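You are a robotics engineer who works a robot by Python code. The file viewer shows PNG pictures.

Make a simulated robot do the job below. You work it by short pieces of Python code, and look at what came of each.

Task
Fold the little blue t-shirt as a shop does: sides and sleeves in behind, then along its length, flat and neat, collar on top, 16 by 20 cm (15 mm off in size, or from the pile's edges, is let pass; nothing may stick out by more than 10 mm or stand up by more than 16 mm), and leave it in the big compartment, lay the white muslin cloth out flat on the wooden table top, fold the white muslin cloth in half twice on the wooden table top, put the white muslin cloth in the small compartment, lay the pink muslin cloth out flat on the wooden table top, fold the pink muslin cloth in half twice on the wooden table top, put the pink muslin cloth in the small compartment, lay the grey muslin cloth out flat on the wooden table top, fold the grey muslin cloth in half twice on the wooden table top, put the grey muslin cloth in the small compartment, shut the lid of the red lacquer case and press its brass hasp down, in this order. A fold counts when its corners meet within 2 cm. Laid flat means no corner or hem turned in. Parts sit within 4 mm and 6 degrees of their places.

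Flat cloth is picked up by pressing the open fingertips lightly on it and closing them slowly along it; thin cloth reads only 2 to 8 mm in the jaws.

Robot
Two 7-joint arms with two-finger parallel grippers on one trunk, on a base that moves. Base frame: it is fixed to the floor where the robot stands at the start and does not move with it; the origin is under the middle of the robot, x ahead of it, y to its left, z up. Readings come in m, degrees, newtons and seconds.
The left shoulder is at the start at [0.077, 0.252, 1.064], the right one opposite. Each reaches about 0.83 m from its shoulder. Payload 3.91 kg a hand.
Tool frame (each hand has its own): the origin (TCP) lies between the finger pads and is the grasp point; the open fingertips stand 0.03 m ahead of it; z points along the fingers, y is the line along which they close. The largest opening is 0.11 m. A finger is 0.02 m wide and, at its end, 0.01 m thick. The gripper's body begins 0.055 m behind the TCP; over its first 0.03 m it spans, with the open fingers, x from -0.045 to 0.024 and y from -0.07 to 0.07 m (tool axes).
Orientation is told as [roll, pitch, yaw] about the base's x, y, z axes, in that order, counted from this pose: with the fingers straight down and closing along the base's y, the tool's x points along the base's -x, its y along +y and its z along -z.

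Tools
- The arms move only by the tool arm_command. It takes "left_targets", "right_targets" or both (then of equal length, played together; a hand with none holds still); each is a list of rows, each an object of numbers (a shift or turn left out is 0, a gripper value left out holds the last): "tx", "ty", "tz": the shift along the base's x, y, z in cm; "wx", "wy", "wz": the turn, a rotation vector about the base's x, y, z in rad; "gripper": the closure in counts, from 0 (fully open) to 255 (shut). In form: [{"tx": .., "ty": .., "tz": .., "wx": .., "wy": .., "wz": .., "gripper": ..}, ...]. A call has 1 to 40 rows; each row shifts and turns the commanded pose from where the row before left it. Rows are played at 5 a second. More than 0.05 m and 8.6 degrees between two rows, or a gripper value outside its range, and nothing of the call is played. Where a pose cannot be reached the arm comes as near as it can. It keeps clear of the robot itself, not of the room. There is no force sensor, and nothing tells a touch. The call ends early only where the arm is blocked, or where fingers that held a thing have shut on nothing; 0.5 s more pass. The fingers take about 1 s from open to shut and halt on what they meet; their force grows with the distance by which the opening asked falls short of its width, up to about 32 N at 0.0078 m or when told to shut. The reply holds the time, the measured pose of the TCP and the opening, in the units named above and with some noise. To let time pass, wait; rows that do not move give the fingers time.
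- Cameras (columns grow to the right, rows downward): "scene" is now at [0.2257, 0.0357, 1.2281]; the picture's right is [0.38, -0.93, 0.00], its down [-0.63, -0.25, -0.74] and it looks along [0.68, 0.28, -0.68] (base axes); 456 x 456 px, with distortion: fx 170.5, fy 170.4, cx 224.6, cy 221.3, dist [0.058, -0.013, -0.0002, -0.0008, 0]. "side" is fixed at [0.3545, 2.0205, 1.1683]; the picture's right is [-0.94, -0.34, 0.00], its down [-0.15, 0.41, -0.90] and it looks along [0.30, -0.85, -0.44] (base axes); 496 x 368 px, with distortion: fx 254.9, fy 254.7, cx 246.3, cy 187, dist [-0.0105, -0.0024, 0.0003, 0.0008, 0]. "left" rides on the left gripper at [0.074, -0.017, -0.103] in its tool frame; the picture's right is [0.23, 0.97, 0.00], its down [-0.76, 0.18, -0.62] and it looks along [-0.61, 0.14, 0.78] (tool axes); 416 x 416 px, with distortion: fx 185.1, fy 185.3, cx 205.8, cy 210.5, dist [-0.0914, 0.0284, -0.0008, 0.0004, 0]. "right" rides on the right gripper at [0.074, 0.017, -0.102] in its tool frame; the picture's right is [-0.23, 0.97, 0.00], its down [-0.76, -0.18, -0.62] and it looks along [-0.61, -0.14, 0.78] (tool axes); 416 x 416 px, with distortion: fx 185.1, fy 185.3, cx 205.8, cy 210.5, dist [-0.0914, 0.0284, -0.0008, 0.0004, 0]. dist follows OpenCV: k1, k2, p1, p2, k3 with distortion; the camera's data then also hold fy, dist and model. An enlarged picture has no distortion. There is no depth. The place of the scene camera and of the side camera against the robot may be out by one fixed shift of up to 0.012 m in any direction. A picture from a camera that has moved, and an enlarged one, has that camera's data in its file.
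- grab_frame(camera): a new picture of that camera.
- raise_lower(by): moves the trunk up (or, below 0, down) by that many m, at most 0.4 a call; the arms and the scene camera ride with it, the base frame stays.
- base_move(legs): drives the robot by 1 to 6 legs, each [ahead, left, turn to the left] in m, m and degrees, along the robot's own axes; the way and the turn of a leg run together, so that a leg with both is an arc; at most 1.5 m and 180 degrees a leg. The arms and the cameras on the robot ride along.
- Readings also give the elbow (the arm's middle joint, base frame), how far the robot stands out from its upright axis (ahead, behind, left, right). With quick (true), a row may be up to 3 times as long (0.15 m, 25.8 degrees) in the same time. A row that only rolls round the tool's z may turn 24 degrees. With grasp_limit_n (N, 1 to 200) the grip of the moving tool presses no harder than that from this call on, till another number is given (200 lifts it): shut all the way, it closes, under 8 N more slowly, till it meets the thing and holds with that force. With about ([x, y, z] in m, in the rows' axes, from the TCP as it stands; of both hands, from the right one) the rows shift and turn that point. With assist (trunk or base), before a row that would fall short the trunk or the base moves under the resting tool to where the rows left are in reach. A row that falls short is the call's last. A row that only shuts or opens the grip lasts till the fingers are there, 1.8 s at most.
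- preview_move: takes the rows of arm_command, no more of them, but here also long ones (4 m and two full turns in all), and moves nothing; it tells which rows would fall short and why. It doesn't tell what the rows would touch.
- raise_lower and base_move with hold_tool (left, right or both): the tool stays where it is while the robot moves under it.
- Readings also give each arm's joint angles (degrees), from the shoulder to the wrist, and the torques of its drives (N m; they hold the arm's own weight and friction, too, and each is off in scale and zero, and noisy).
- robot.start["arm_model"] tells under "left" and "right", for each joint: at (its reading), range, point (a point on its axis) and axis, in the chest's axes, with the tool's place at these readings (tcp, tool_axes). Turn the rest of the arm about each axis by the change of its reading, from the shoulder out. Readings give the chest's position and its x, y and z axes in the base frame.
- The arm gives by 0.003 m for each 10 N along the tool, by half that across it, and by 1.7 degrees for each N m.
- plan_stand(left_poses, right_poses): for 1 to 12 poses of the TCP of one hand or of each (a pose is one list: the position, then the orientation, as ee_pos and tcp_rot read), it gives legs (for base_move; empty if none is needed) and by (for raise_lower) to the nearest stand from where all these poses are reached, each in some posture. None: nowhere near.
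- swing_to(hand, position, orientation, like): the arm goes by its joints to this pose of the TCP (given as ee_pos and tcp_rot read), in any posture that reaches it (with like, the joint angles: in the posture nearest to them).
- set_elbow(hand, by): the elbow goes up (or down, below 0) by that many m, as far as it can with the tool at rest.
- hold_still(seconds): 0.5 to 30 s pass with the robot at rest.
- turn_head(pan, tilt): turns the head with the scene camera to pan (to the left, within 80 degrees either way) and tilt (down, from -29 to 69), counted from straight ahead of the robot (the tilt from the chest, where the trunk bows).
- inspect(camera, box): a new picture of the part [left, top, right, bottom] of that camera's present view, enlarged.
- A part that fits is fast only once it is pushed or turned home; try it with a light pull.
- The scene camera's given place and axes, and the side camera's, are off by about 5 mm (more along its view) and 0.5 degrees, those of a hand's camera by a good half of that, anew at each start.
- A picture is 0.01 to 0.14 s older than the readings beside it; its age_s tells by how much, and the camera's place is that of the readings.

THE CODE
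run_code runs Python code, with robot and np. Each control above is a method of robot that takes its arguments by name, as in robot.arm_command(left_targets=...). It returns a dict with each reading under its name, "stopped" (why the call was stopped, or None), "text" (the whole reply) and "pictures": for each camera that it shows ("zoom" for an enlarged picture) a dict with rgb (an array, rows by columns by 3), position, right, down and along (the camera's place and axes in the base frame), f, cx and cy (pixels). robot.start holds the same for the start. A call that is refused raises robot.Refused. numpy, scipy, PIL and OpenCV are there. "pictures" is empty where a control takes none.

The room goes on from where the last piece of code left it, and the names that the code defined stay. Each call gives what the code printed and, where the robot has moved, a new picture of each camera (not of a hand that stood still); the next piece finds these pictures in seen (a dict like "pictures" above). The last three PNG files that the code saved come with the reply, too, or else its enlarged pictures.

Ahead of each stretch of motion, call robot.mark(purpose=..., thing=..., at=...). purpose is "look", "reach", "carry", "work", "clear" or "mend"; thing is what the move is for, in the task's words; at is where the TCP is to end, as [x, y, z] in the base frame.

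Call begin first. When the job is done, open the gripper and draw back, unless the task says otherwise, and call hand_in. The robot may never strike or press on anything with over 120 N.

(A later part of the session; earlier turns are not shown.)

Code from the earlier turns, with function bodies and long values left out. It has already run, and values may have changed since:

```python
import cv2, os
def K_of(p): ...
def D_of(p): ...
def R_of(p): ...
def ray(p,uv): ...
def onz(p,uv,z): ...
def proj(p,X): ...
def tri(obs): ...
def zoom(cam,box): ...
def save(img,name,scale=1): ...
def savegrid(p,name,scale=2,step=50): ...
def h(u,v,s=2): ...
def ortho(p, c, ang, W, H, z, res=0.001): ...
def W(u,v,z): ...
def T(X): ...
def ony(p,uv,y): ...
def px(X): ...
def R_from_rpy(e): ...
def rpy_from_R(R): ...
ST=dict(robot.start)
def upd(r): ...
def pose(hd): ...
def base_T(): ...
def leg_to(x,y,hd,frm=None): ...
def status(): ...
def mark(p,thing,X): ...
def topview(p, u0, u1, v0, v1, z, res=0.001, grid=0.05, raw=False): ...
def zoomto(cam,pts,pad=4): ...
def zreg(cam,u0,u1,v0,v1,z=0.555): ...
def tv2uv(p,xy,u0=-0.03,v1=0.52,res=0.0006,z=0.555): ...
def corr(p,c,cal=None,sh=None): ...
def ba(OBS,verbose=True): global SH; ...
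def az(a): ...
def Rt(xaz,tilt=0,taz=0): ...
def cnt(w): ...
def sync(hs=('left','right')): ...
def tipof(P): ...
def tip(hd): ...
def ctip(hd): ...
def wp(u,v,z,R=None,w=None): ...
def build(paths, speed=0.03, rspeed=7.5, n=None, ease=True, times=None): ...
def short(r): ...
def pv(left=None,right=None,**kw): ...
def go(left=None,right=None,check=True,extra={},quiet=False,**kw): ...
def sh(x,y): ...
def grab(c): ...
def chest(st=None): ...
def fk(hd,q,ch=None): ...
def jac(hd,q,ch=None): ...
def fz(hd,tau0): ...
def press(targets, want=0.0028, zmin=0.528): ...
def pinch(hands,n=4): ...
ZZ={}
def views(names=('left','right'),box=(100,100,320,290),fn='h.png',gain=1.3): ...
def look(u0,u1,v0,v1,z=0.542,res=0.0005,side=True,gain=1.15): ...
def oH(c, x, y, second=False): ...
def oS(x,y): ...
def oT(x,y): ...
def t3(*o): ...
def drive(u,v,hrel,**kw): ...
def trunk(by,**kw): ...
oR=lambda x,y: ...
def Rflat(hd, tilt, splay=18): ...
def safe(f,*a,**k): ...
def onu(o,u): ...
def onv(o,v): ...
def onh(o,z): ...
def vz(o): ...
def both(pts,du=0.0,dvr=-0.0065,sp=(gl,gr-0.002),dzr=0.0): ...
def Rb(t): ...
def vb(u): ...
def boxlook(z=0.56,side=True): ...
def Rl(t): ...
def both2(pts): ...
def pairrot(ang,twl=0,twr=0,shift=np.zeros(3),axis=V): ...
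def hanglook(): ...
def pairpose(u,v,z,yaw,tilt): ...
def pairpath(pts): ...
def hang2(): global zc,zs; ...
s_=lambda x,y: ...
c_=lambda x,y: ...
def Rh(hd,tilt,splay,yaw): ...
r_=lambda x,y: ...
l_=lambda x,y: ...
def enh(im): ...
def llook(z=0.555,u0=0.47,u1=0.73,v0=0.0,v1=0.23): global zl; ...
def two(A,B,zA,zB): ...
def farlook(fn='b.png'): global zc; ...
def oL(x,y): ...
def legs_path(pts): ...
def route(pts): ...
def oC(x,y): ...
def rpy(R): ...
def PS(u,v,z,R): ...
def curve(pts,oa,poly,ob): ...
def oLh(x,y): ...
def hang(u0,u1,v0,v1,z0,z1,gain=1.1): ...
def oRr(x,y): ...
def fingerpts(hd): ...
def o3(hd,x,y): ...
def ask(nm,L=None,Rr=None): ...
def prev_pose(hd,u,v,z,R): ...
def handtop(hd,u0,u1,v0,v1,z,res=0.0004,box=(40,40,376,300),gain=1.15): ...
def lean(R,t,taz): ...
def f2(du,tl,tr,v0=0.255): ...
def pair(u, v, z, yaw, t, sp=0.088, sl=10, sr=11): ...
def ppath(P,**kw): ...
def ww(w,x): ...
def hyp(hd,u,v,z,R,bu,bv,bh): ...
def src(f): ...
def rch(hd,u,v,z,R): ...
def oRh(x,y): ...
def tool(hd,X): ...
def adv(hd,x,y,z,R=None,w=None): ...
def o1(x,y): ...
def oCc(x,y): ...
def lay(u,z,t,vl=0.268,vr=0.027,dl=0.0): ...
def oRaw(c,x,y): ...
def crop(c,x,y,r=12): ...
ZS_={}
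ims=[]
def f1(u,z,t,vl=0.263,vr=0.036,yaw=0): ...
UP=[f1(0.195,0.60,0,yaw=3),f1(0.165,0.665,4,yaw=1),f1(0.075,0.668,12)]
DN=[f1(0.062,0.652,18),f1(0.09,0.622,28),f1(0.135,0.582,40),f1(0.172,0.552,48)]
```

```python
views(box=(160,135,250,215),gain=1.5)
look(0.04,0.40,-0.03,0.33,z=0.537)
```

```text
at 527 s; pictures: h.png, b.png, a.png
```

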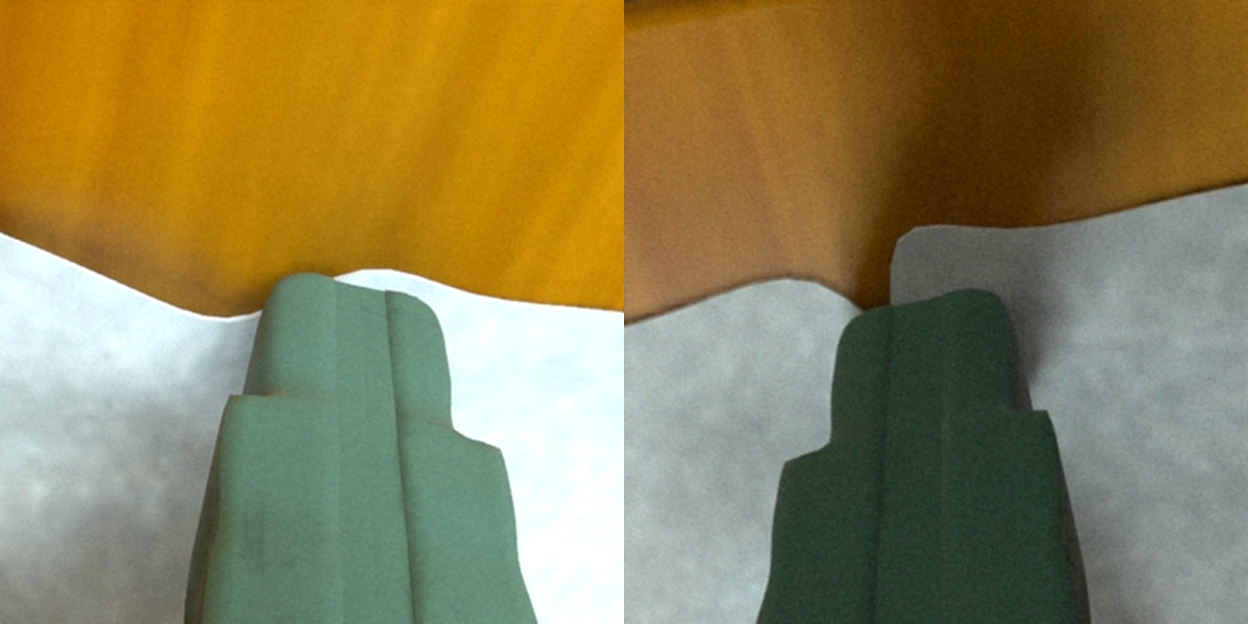

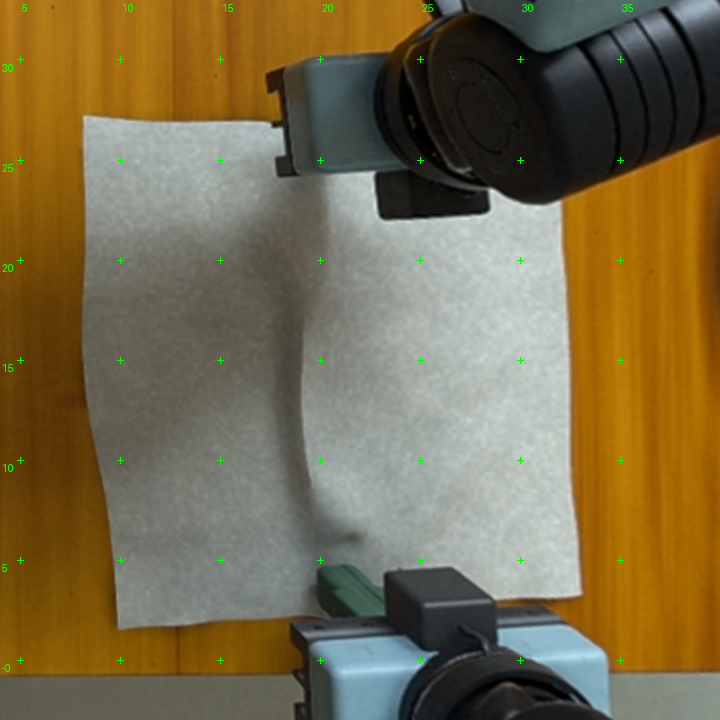

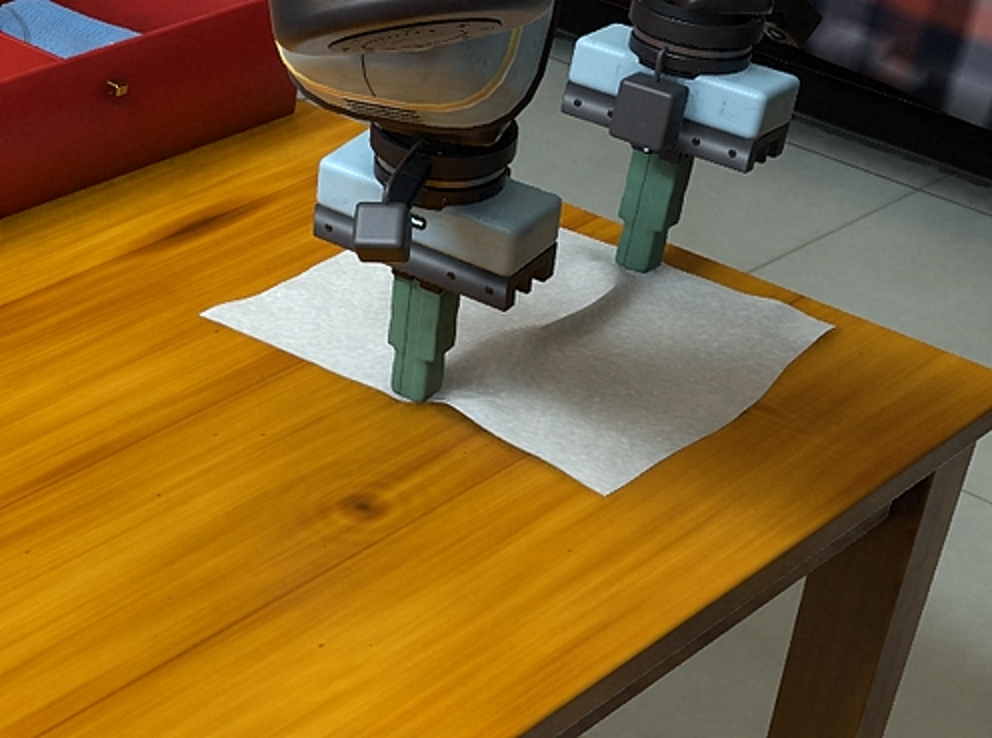

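```python
mark('mend','white muslin cloth',W(0.1995,0.266,0.54))
go(left=[wp(0.1995,0.266,0.556),wp(0.1995,0.264,0.558,None,0.052)],right=[wp(0.2015,0.034,0.551),wp(0.2015,0.036,0.553,None,0.052)],times=[2,3],n=5,ease=False)
look(0.04,0.40,-0.03,0.33,z=0.537)
views(box=(40,90,380,260))
```

```text
left tip [0.1995 0.2648 0.5577] err mm [-0.0158  0.8264 -0.3411] w 0.052 rot err 0.14 rows 5
right tip [0.2016 0.0359 0.5529] err mm [ 0.0505 -0.1213 -0.0852] w 0.052 rot err 0.24 rows 5
at 528 s; pictures: scene, right, left, side, b.png, a.png, h.png
```

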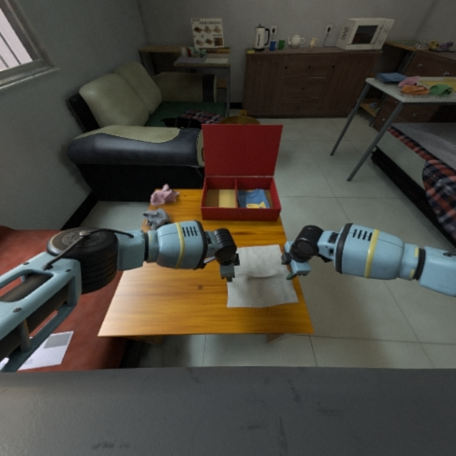

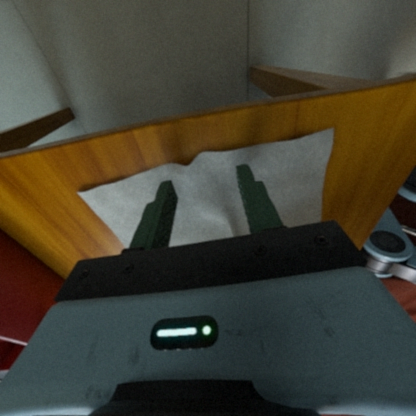

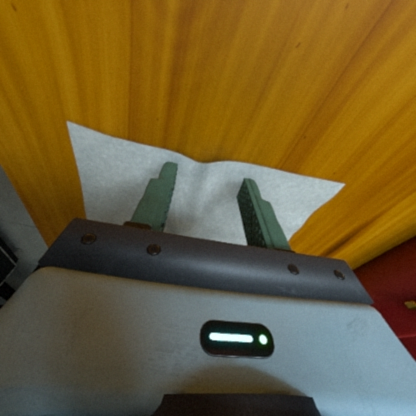

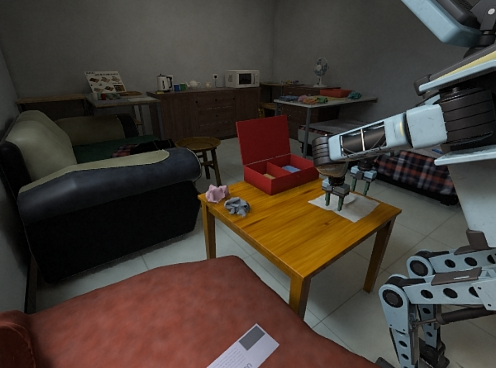

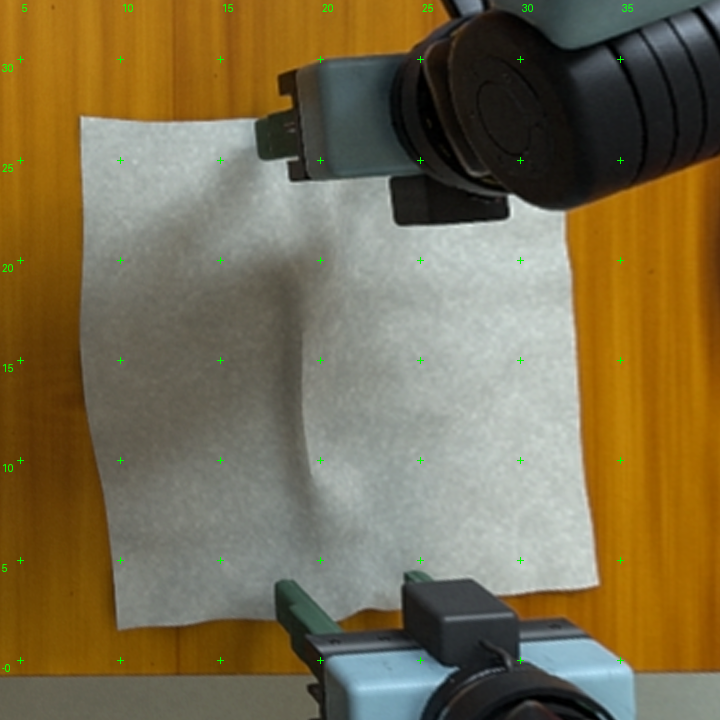

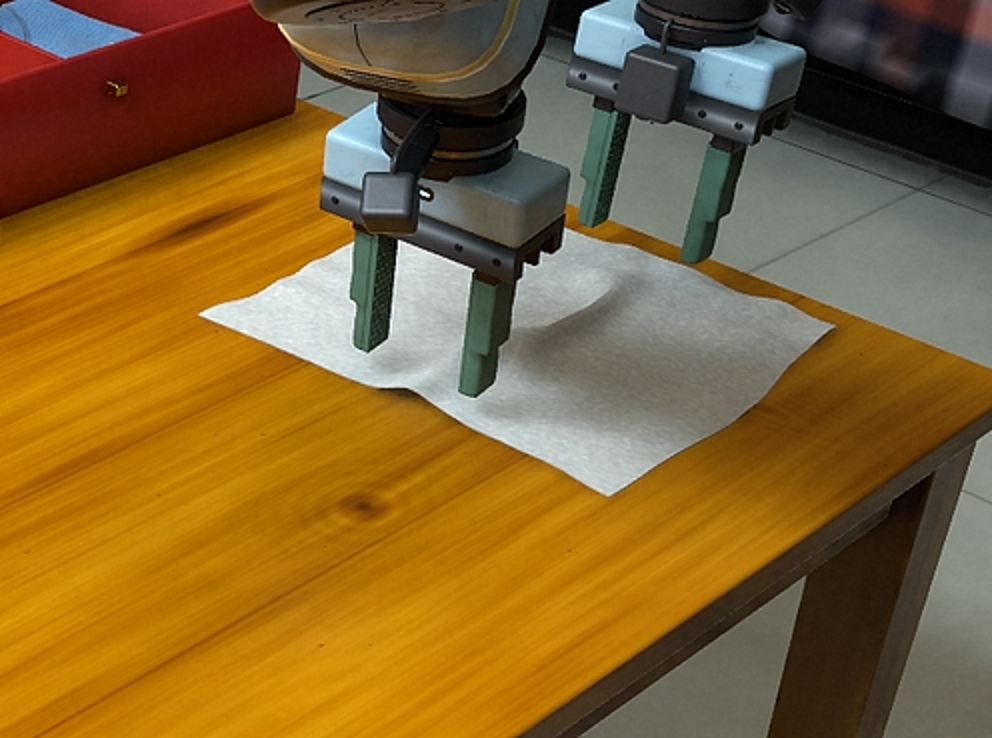

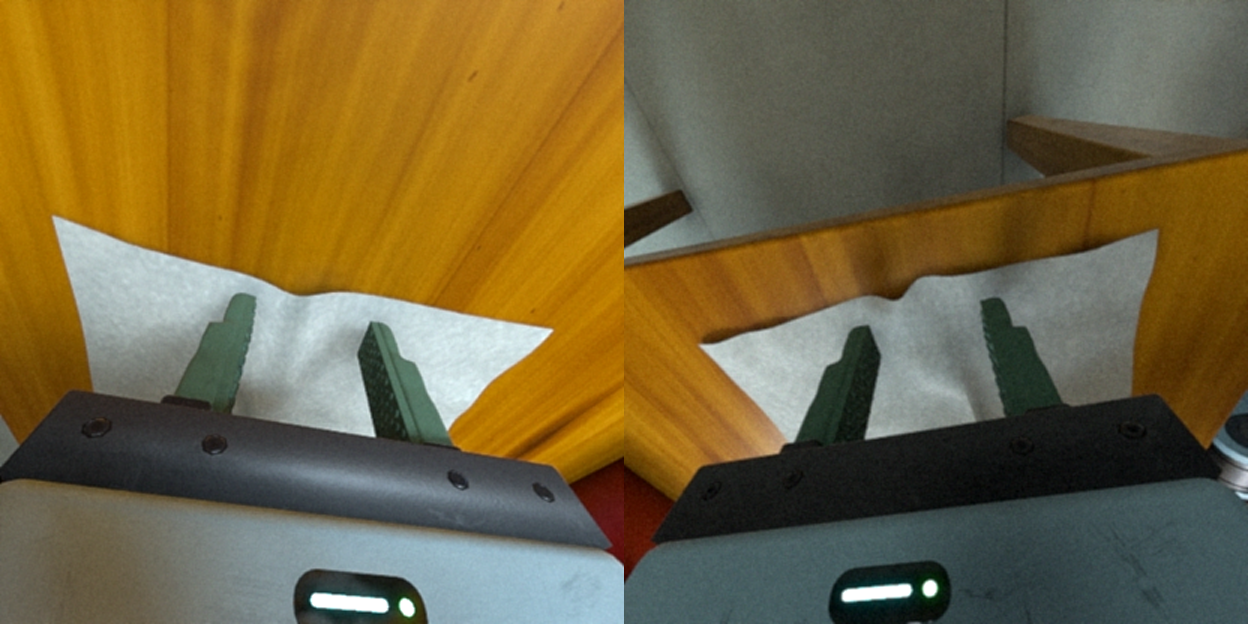

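```python
NL=onh(oH('left',53,215),0.5417); FL=onh(oH('left',554,329),0.5417)
NR=onh(oH('right',1158,229,True),0.5357); FR=onh(oH('right',699,344,True),0.5357)
print(tool('left',NL),tool('left',FL),tool('right',NR),tool('right',FR))
print(NL,FL,NR,FR)
print('hem',onh(oH('left',240,272),0.5417),onh(oH('left',380,297),0.5417),onh(oH('right',860,296,True),0.5357),onh(oH('right',975,272,True),0.5357))
```

```text
[ 0.0211 -0.1172  0.0139] [0.0225 0.1247 0.0137] [0.0155 0.1111 0.0165] [ 0.0091 -0.1299  0.0172]
[0.0812 0.2754 0.5417] [0.3222 0.2953 0.5417] [0.0921 0.012  0.5357] [0.3317 0.0378 0.5357]
hem [0.16   0.2749 0.5417] [0.2277 0.2836 0.5417] [0.233  0.0232 0.5357] [0.1742 0.0194 0.5357]
at 528 s; pictures: none, as the robot has not moved
```

```python
go(left=[wp(0.1995,0.265,0.5393)],right=[wp(0.2055,0.0345,0.5335)],n=3)
pinch(['left','right'],n=7)
views(box=(140,120,270,230),gain=1.4)
look(0.04,0.40,-0.03,0.33,z=0.537)
```

```text
left tip [0.1998 0.2654 0.5417] err mm [0.2951 0.353  2.359 ] w 0.052 rot err 0.17 rows 3
right tip [0.2053 0.0351 0.5356] err mm [-0.1868  0.6151  2.1148] w 0.0523 rot err 0.22 rows 3
left tip [0.2001 0.2648 0.5418] err mm [ 0.6074 -0.2259  2.4812] w 0.0078 rot err 0.36 rows 7
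right tip [0.2061 0.0353 0.5356] err mm [0.6114 0.8334 2.115 ] w 0.0023 rot err 0.41 rows 7
at 536 s; pictures: scene, right, left, side, h.png, b.png, a.png
```

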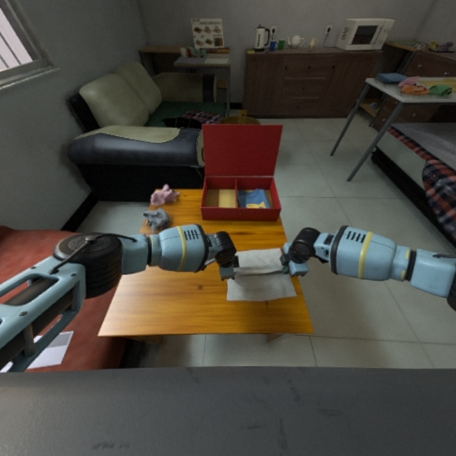

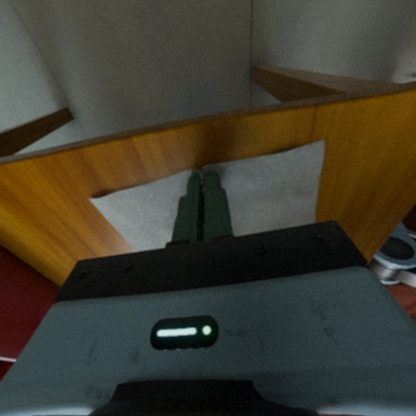

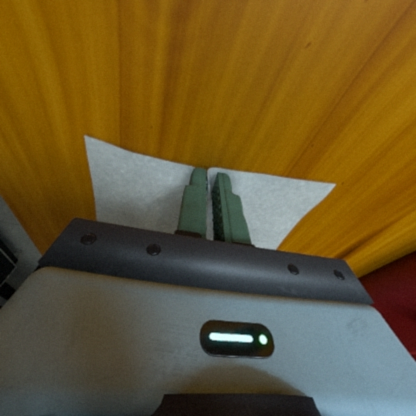

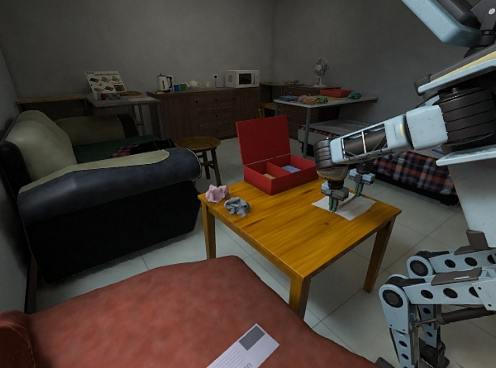

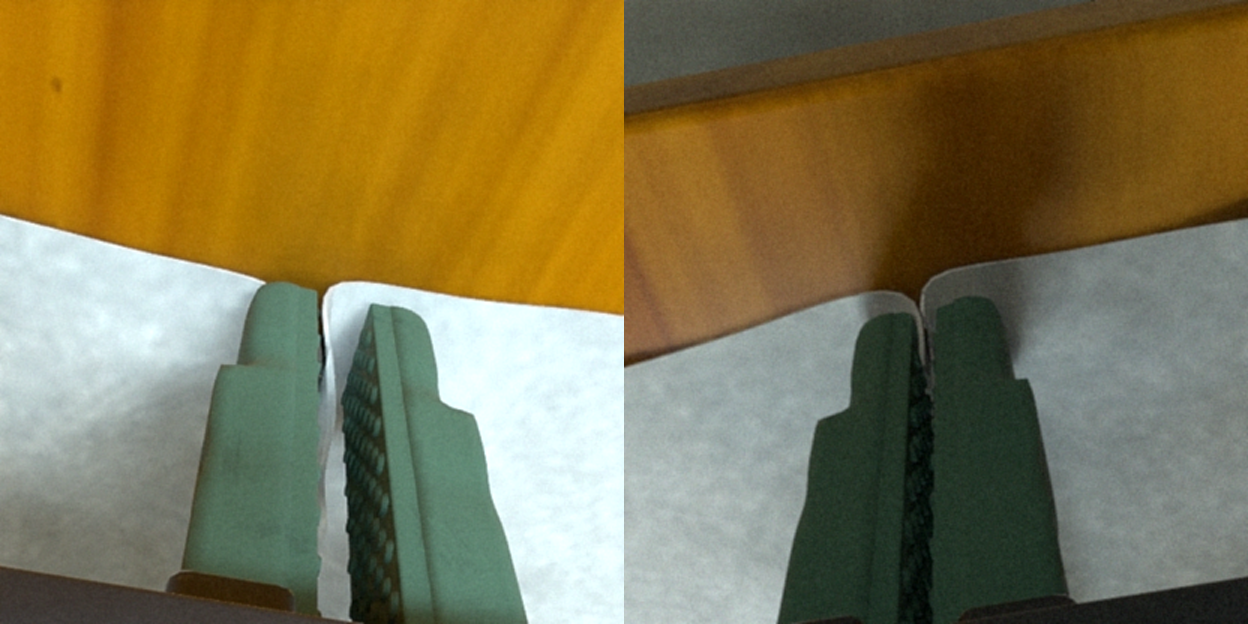

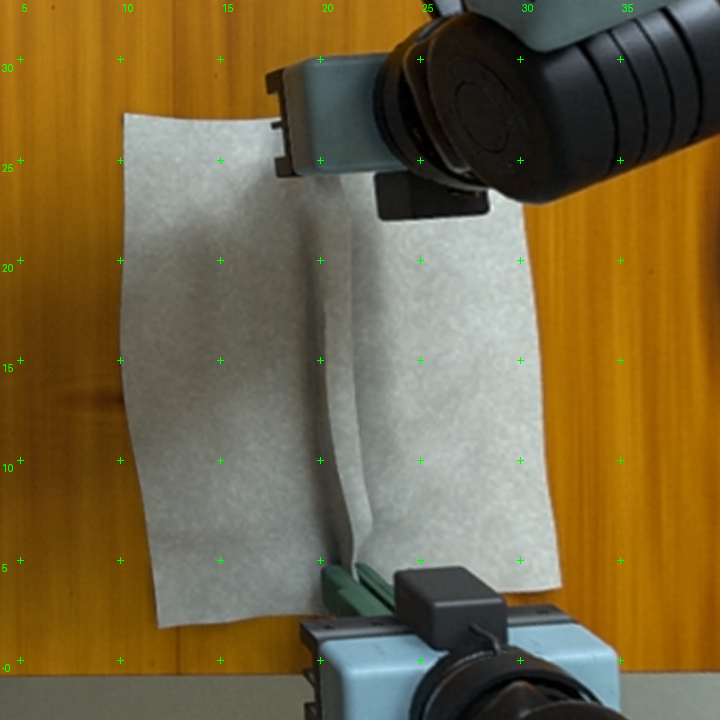

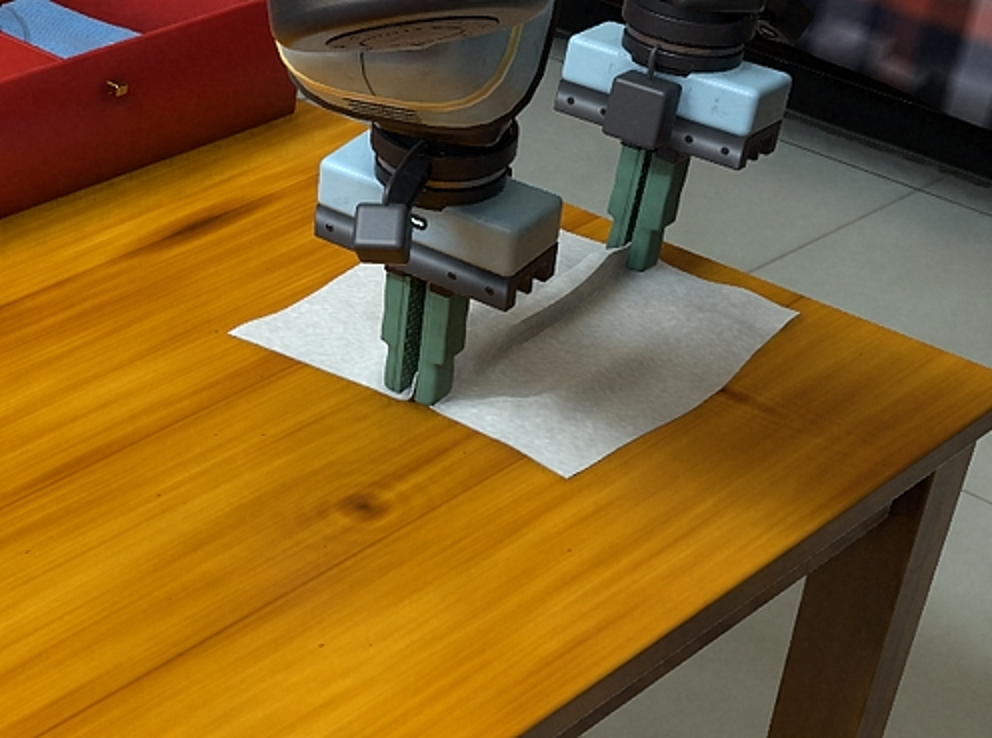

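```python
mark('work','white muslin cloth',W(0.145,0.263,0.555))
go(left=[wp(0.1995,0.265,0.5425,None,0.0)],right=[wp(0.2055,0.0345,0.5365)],n=2,ease=False)
views(box=(140,120,270,230),gain=1.4)
def f1(u,z,t,vl=0.263,vr=0.034,yaw=0,lt=8):
    return wp(u,vl,z+0.005,lean(Rt(90+yaw,lt,270+yaw),t,180)),wp(u,vr,z,lean(Rt(270+yaw,2,90+yaw),t,180))
UP=[f1(0.198,0.60,0,yaw=3),f1(0.165,0.660,4,yaw=1),f1(0.065,0.664,12)]
DN=[f1(0.052,0.645,18),f1(0.078,0.616,26),f1(0.115,0.580,34),f1(0.146,0.552,40)]
pv(left=[p[0] for p in UP+DN],right=[p[1] for p in UP+DN],speed=0.025)
```

```text
left tip [0.2001 0.2656 0.542 ] err mm [ 0.5659  0.5793 -0.5188] w 0.0021 rot err 0.36 rows 2
right tip [0.2059 0.0349 0.5361] err mm [ 0.3863  0.3605 -0.3852] w 0.0023 rot err 0.3 rows 2
preview 18 rows: left hand would fall short: row 18 (row 18: the arm is stretched; short by 0.005 m and 1.0 degrees; the last pose is in reach with the trunk moved by -0.1 m; with assist the robot looks for a place from which the rows are in reach)
at 537 s; pictures: scene, left, side, h.png
```

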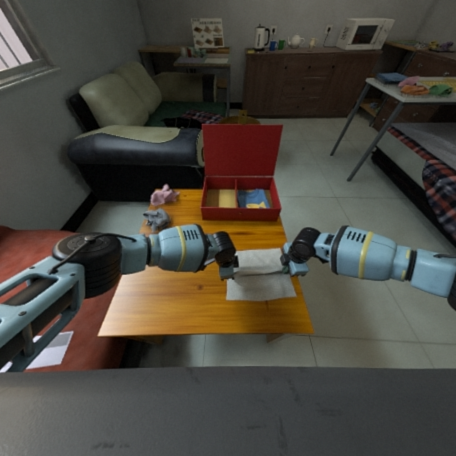

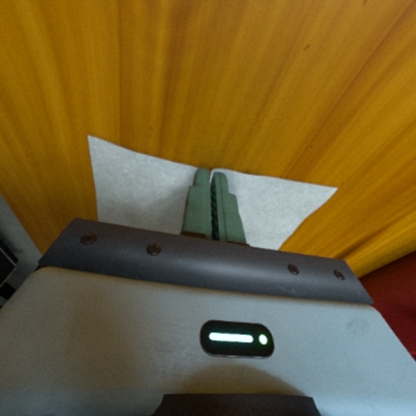

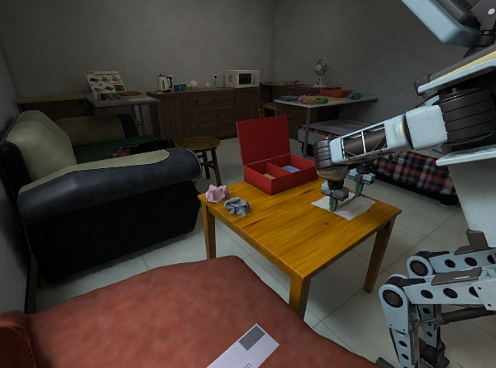

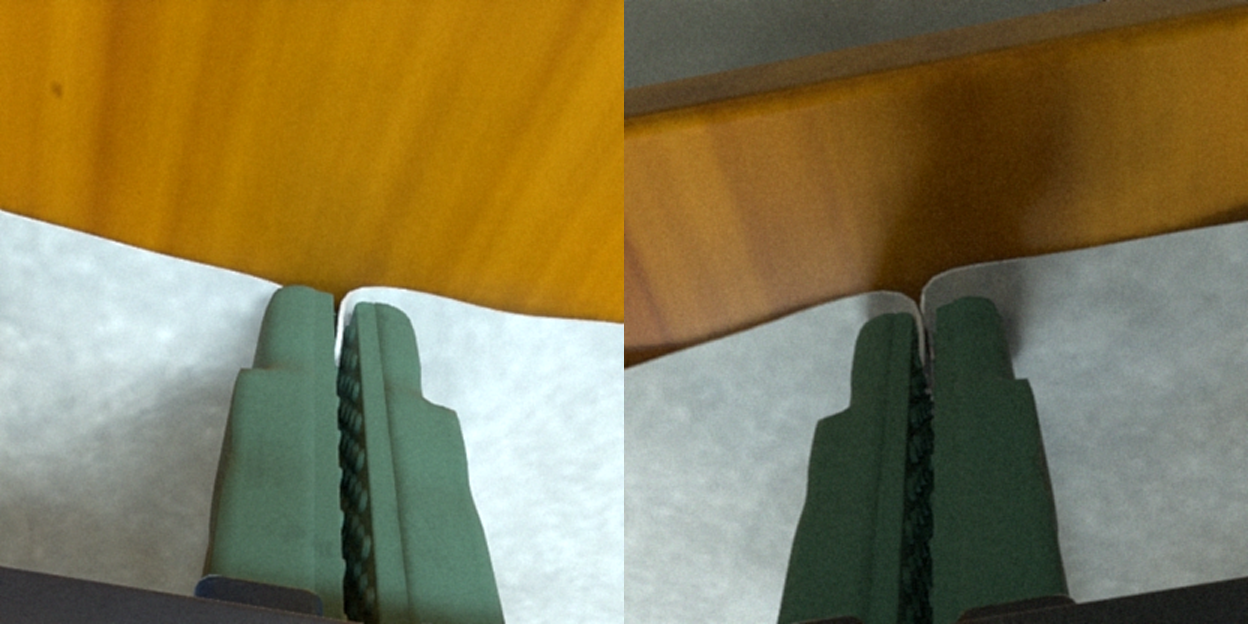

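```python
UP=[f1(0.198,0.60,0,yaw=3),f1(0.165,0.660,4,yaw=1),f1(0.065,0.664,12)]
go(left=[p[0] for p in UP],right=[p[1] for p in UP],speed=0.02)
views(box=(110,60,310,230),gain=1.4)
hang(0.0,0.14,0.0,0.30,0.53,0.68)
```

```text
left tip [0.0656 0.2641 0.6683] err mm [ 0.6492  1.0887 -0.6512] w 0.0021 rot err 0.12 rows 14
right tip [0.0651 0.0338 0.6636] err mm [ 0.1324 -0.1513 -0.4009] w 0.0023 rot err 0.33 rows 14
at 542 s; pictures: scene, right, left, side, h.png, b.png, a.png
```

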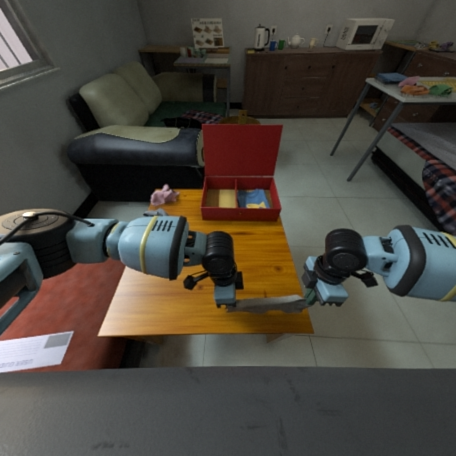

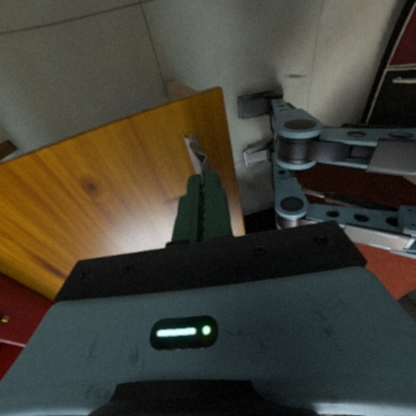

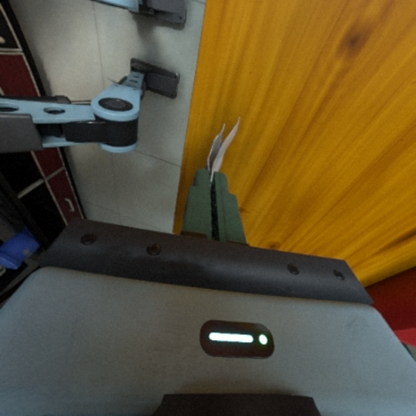

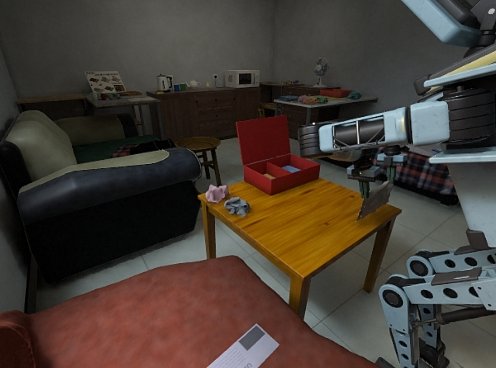

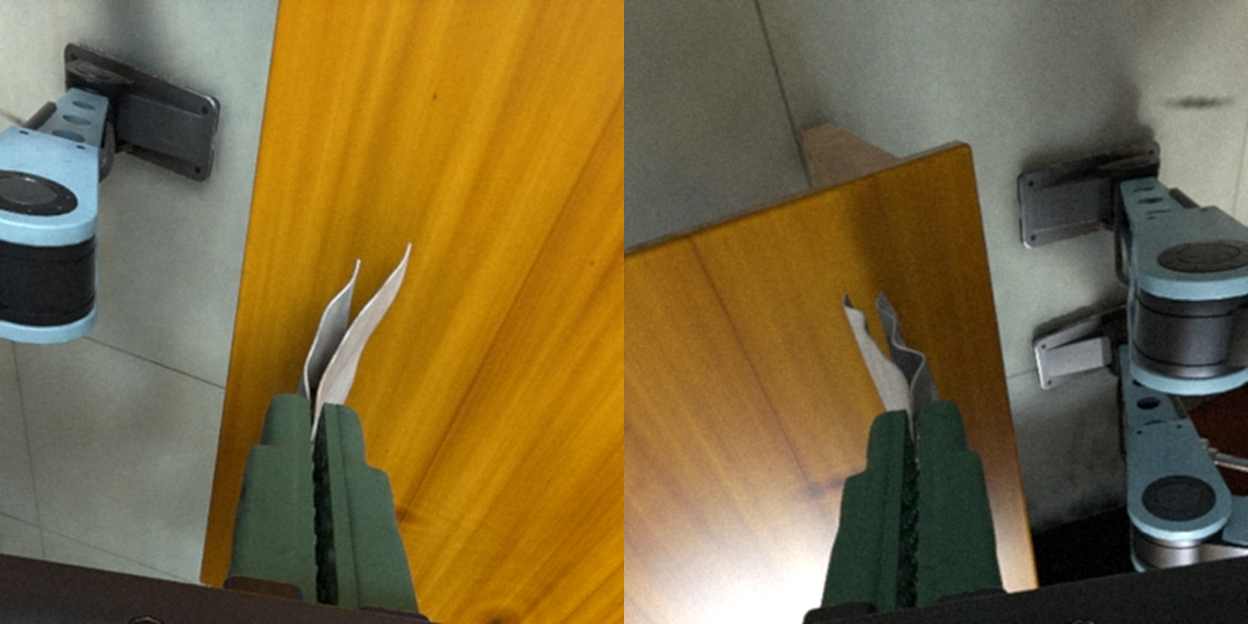

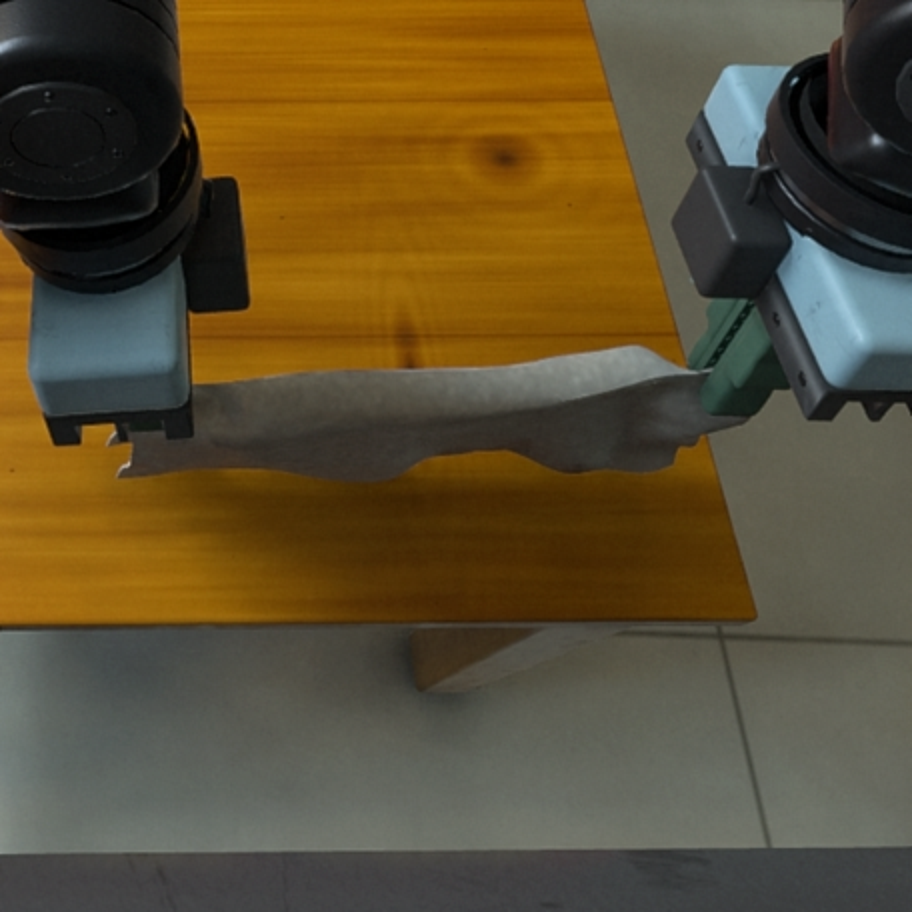

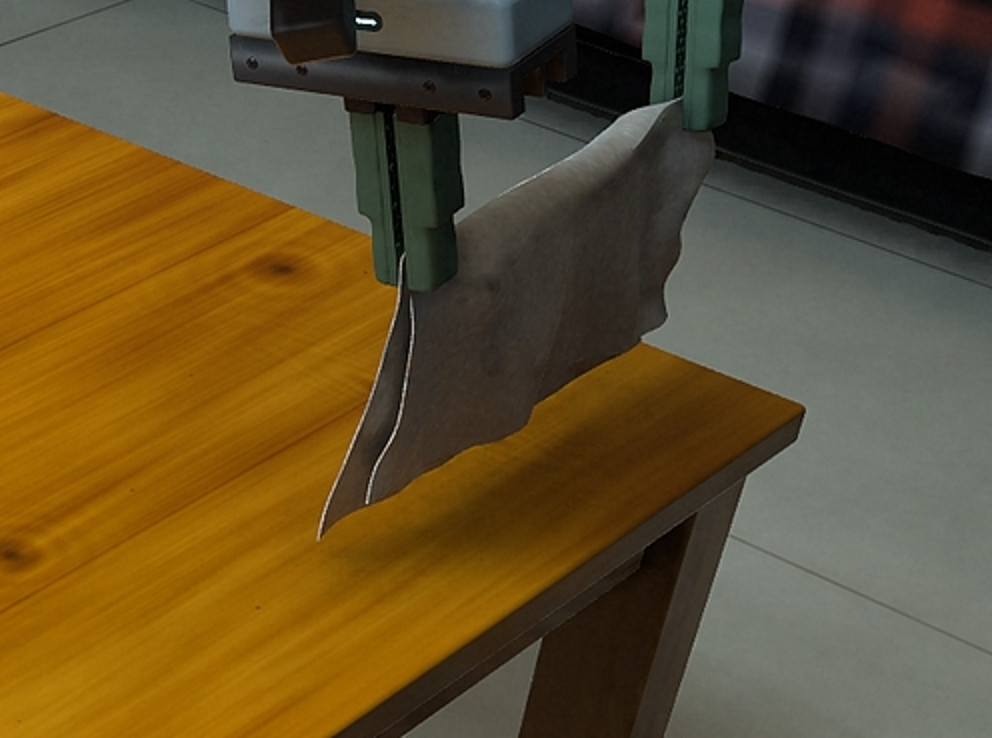

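```python
for nm,a,b in [('far',(319,541),(410,243)),('near',(367,502),(359,260))]:
    X,e=t3(oS(*a),oH('left',*b)); print('L',nm,X.round(4),e,np.linalg.norm(X-tip('left')).round(4))
for nm,b in [('far',(846,293)),('near',(881,290))]:
    for v in (0.025,0.03,0.035):
        o=oH('right',*b,True); d=T(o[0]['position']+ray(o[0],np.array(o[1])))-T(o[0]['position']); p=T(o[0]['position']); X=p+d*(v-p[1])/d[1]; print('R',nm,X.round(4),np.linalg.norm(X-tip('right')).round(4))
DN=[f1(0.0,0.660,16),f1(-0.022,0.640,20),f1(0.0,0.624,24),f1(0.05,0.606,30),f1(0.10,0.580,36,lt=12),f1(0.143,0.553,40,lt=14)]
pv(left=[p[0] for p in DN],right=[p[1] for p in DN],speed=0.02)
```

```text
L far [0.0722 0.2811 0.5459] [2.5 2.5] 0.1238
L near [0.0567 0.2779 0.5711] [1. 1.] 0.0986
Traceback (most recent call last):
  File "code230", line 5, in <module>
    o=oH('right',*b,True); d=T(o[0]['position']+ray(o[0],np.array(o[1])))-T(o[0]['position']); p=T(o[0]['position']); X=p+d*(v-p[1])/d[1]; print('R',nm,X.round(4),np.linalg.norm(X-tip('right')).round(4))
                                                                                                                                     ~^^^
IndexError: index 1 is out of bounds for axis 0 with size 1
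at 542 s; pictures: none, as the robot has not moved
```

```python
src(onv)
for nm,b in [('far',(410,243)),('near',(359,260))]:
    for v in (0.275,0.28,0.285):
        X=onv(oH('left',*b),v); print('L',nm,X.round(4),np.linalg.norm(X-tip('left')).round(4),(proj(ZZ['side'],W(*X)[None])[0]*2).round(),(proj(ZZ['scene'],W(*X)[None])[0]*2).round())
print('left tip in side',(proj(ZZ['side'],fingerpts('left'))*2).round())
for nm,b in [('far',(846,293)),('near',(881,290))]:
    for v in (0.025,0.03,0.035):
        X=onv(oH('right',*b,True),v); print('R',nm,X.round(4),np.linalg.norm(X-tip('right')).round(4),(proj(ZZ['side'],W(*X)[None])[0]*2).round(),(proj(ZZ['scene'],W(*X)[None])[0]*2).round())
DN=[f1(0.0,0.660,16),f1(-0.022,0.640,20),f1(0.0,0.624,24),f1(0.05,0.606,30),f1(0.10,0.580,36,lt=12),f1(0.143,0.553,40,lt=14)]
pv(left=[p[0] for p in DN],right=[p[1] for p in DN],speed=0.02)
```

```text
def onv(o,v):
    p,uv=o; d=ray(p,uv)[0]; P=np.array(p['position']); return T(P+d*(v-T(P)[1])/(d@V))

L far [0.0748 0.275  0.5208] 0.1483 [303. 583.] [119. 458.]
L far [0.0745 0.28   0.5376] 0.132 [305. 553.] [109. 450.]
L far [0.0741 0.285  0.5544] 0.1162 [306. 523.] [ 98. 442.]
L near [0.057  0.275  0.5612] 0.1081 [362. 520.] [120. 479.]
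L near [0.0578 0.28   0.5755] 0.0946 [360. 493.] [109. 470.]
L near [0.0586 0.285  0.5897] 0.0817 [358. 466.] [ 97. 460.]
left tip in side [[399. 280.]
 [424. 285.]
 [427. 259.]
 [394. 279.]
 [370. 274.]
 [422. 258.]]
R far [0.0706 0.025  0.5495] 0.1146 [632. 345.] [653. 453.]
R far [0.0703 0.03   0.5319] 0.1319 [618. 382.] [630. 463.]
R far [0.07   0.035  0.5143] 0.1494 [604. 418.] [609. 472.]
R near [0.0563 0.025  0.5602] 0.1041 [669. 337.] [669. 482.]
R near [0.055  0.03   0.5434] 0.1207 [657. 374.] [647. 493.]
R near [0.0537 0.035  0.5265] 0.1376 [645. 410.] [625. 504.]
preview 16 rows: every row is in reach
at 542 s; pictures: scene, side
```

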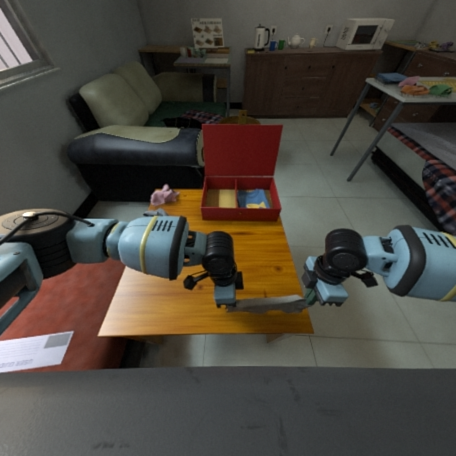

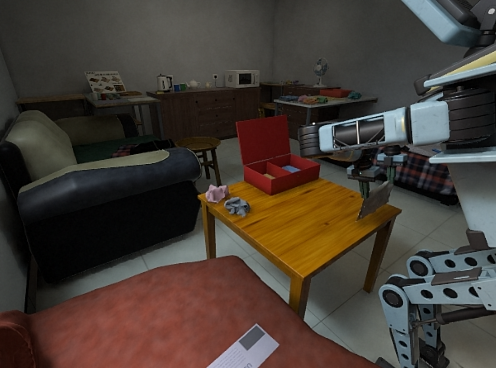

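```python
DN=[f1(0.0,0.660,16),f1(-0.022,0.640,20),f1(0.0,0.624,24),f1(0.05,0.606,28),f1(0.10,0.582,32,lt=11),f1(0.143,0.556,34,lt=12)]
go(left=[p[0] for p in DN],right=[p[1] for p in DN],speed=0.02)
views(box=(90,90,390,260),gain=1.3)
look(0.0,0.22,-0.02,0.32,z=0.538,res=0.0004)
```

```text
left tip [0.1428 0.2632 0.5605] err mm [-0.1841  0.1516 -0.5338] w 0.0021 rot err 0.15 rows 16
right tip [0.1429 0.0344 0.5559] err mm [-0.0776  0.4255 -0.1002] w 0.0023 rot err 0.4 rows 16
at 545 s; pictures: scene, right, left, side, h.png, b.png, a.png
```

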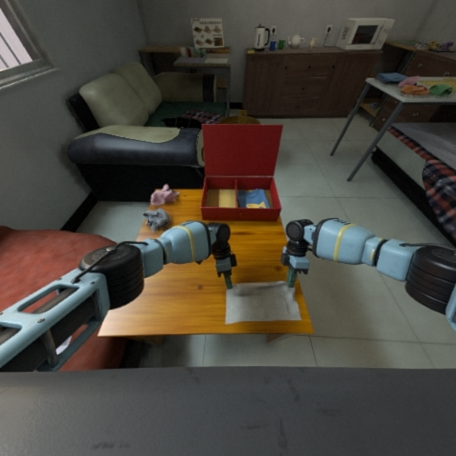

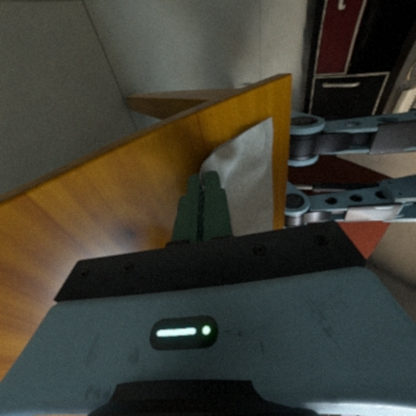

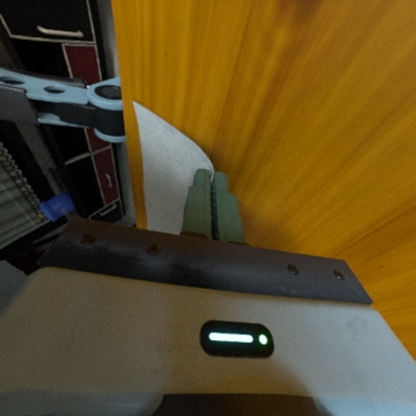

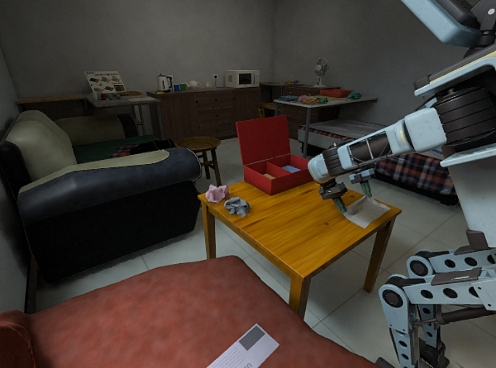

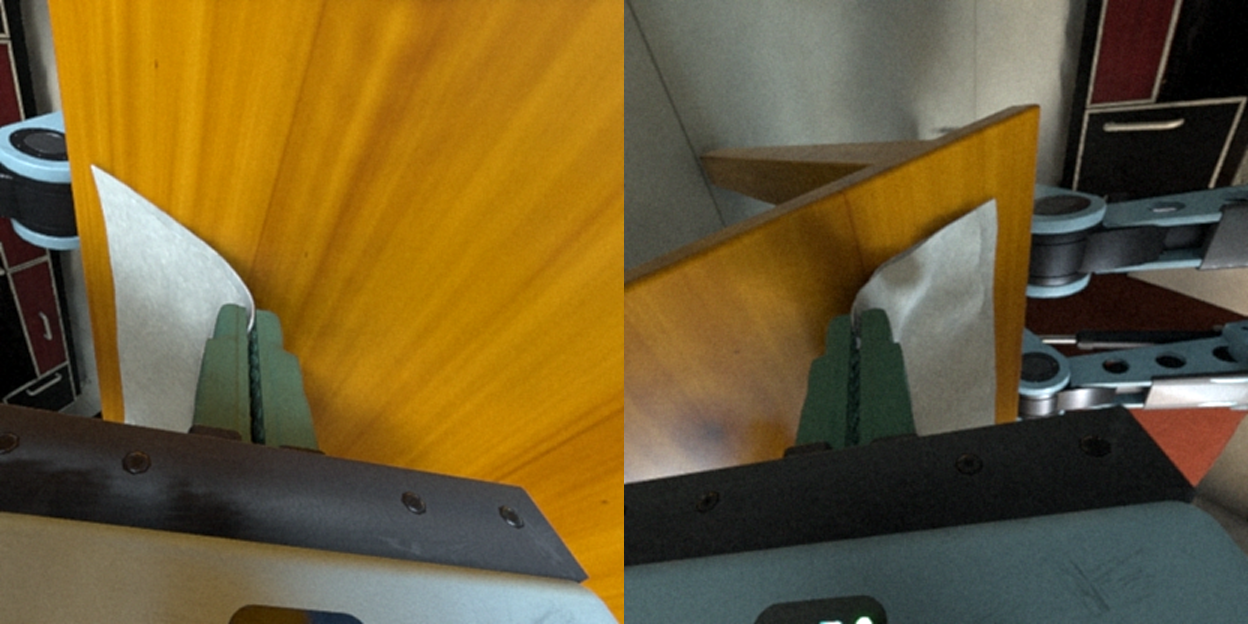

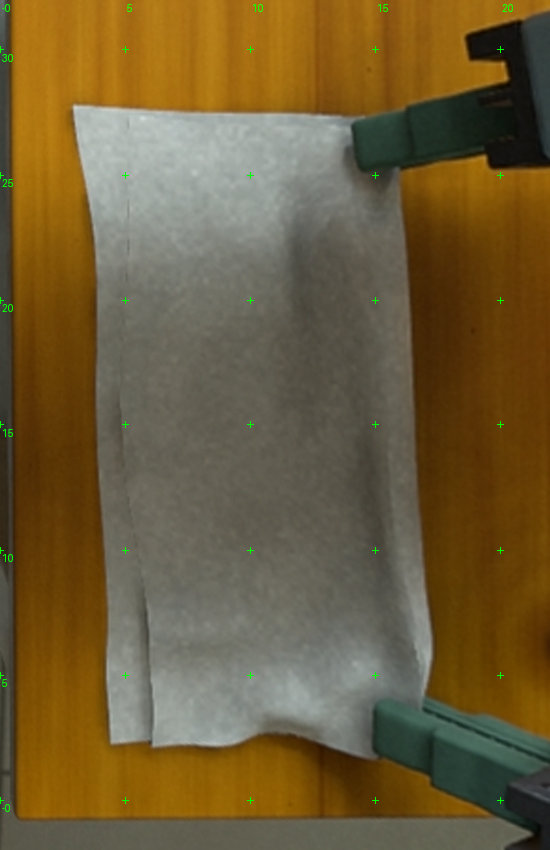

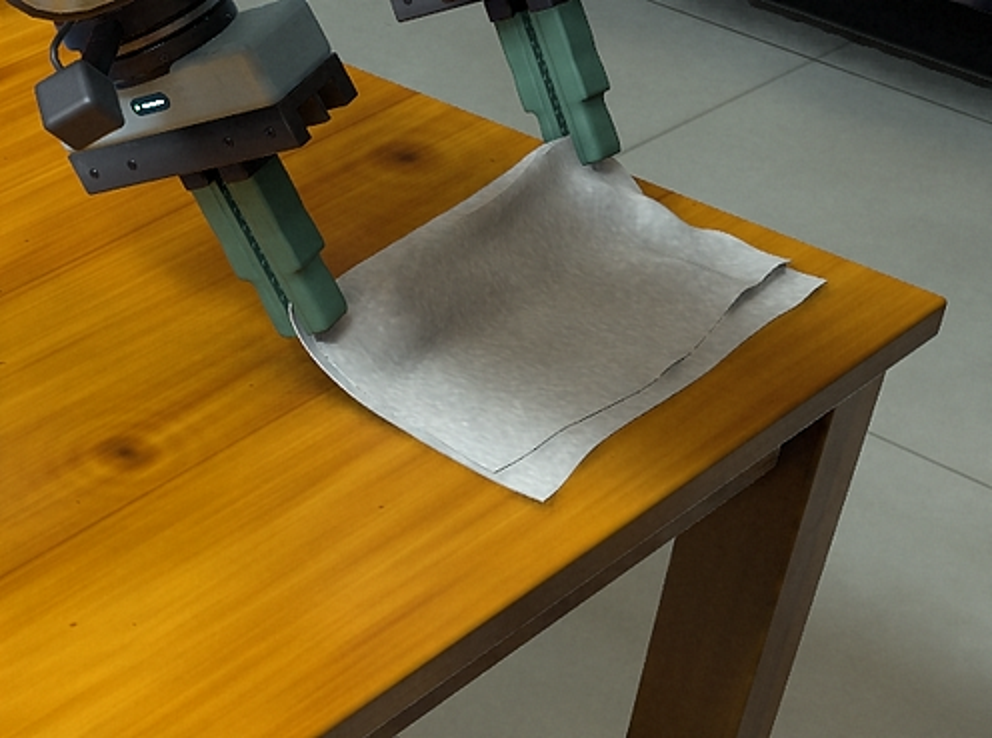

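```python
A=[f1(0.148,0.549,34,lt=14),f1(0.149,0.551,34,lt=14),f1(0.158,0.580,28,lt=12),f1(0.11,0.595,10,lt=6),f1(0.056,0.566,0,lt=3,vl=0.274,vr=0.03)]
wd=[0.0,0.018,0.024,0.035,0.035]
mark('work','white muslin cloth',W(0.052,0.274,0.54))
go(left=[ww(a[0],w_) for a,w_ in zip(A,wd)],right=[ww(a[1],w_) for a,w_ in zip(A,wd)],times=[1.5,3,2.5,3,3])
save(np.hstack([handtop('left',0.0,0.18,0.18,0.31,0.5415,res=0.0003),handtop('right',0.0,0.18,-0.01,0.12,0.5357,res=0.0003)]),'h.png')
views(box=(110,90,310,250),gain=1.3,fn='c.png')
look(0.0,0.22,-0.02,0.32,z=0.538,res=0.0004,side=False)
```

```text
left tip [0.0559 0.2746 0.5706] err mm [-0.0744  0.5824 -0.353 ] w 0.0341 rot err 0.35 rows 15
right tip [0.0557 0.0316 0.5669] err mm [-0.3076  1.6144  0.9242] w 0.0343 rot err 0.42 rows 15
at 549 s; pictures: scene, right, left, side, h.png, c.png, b.png
```

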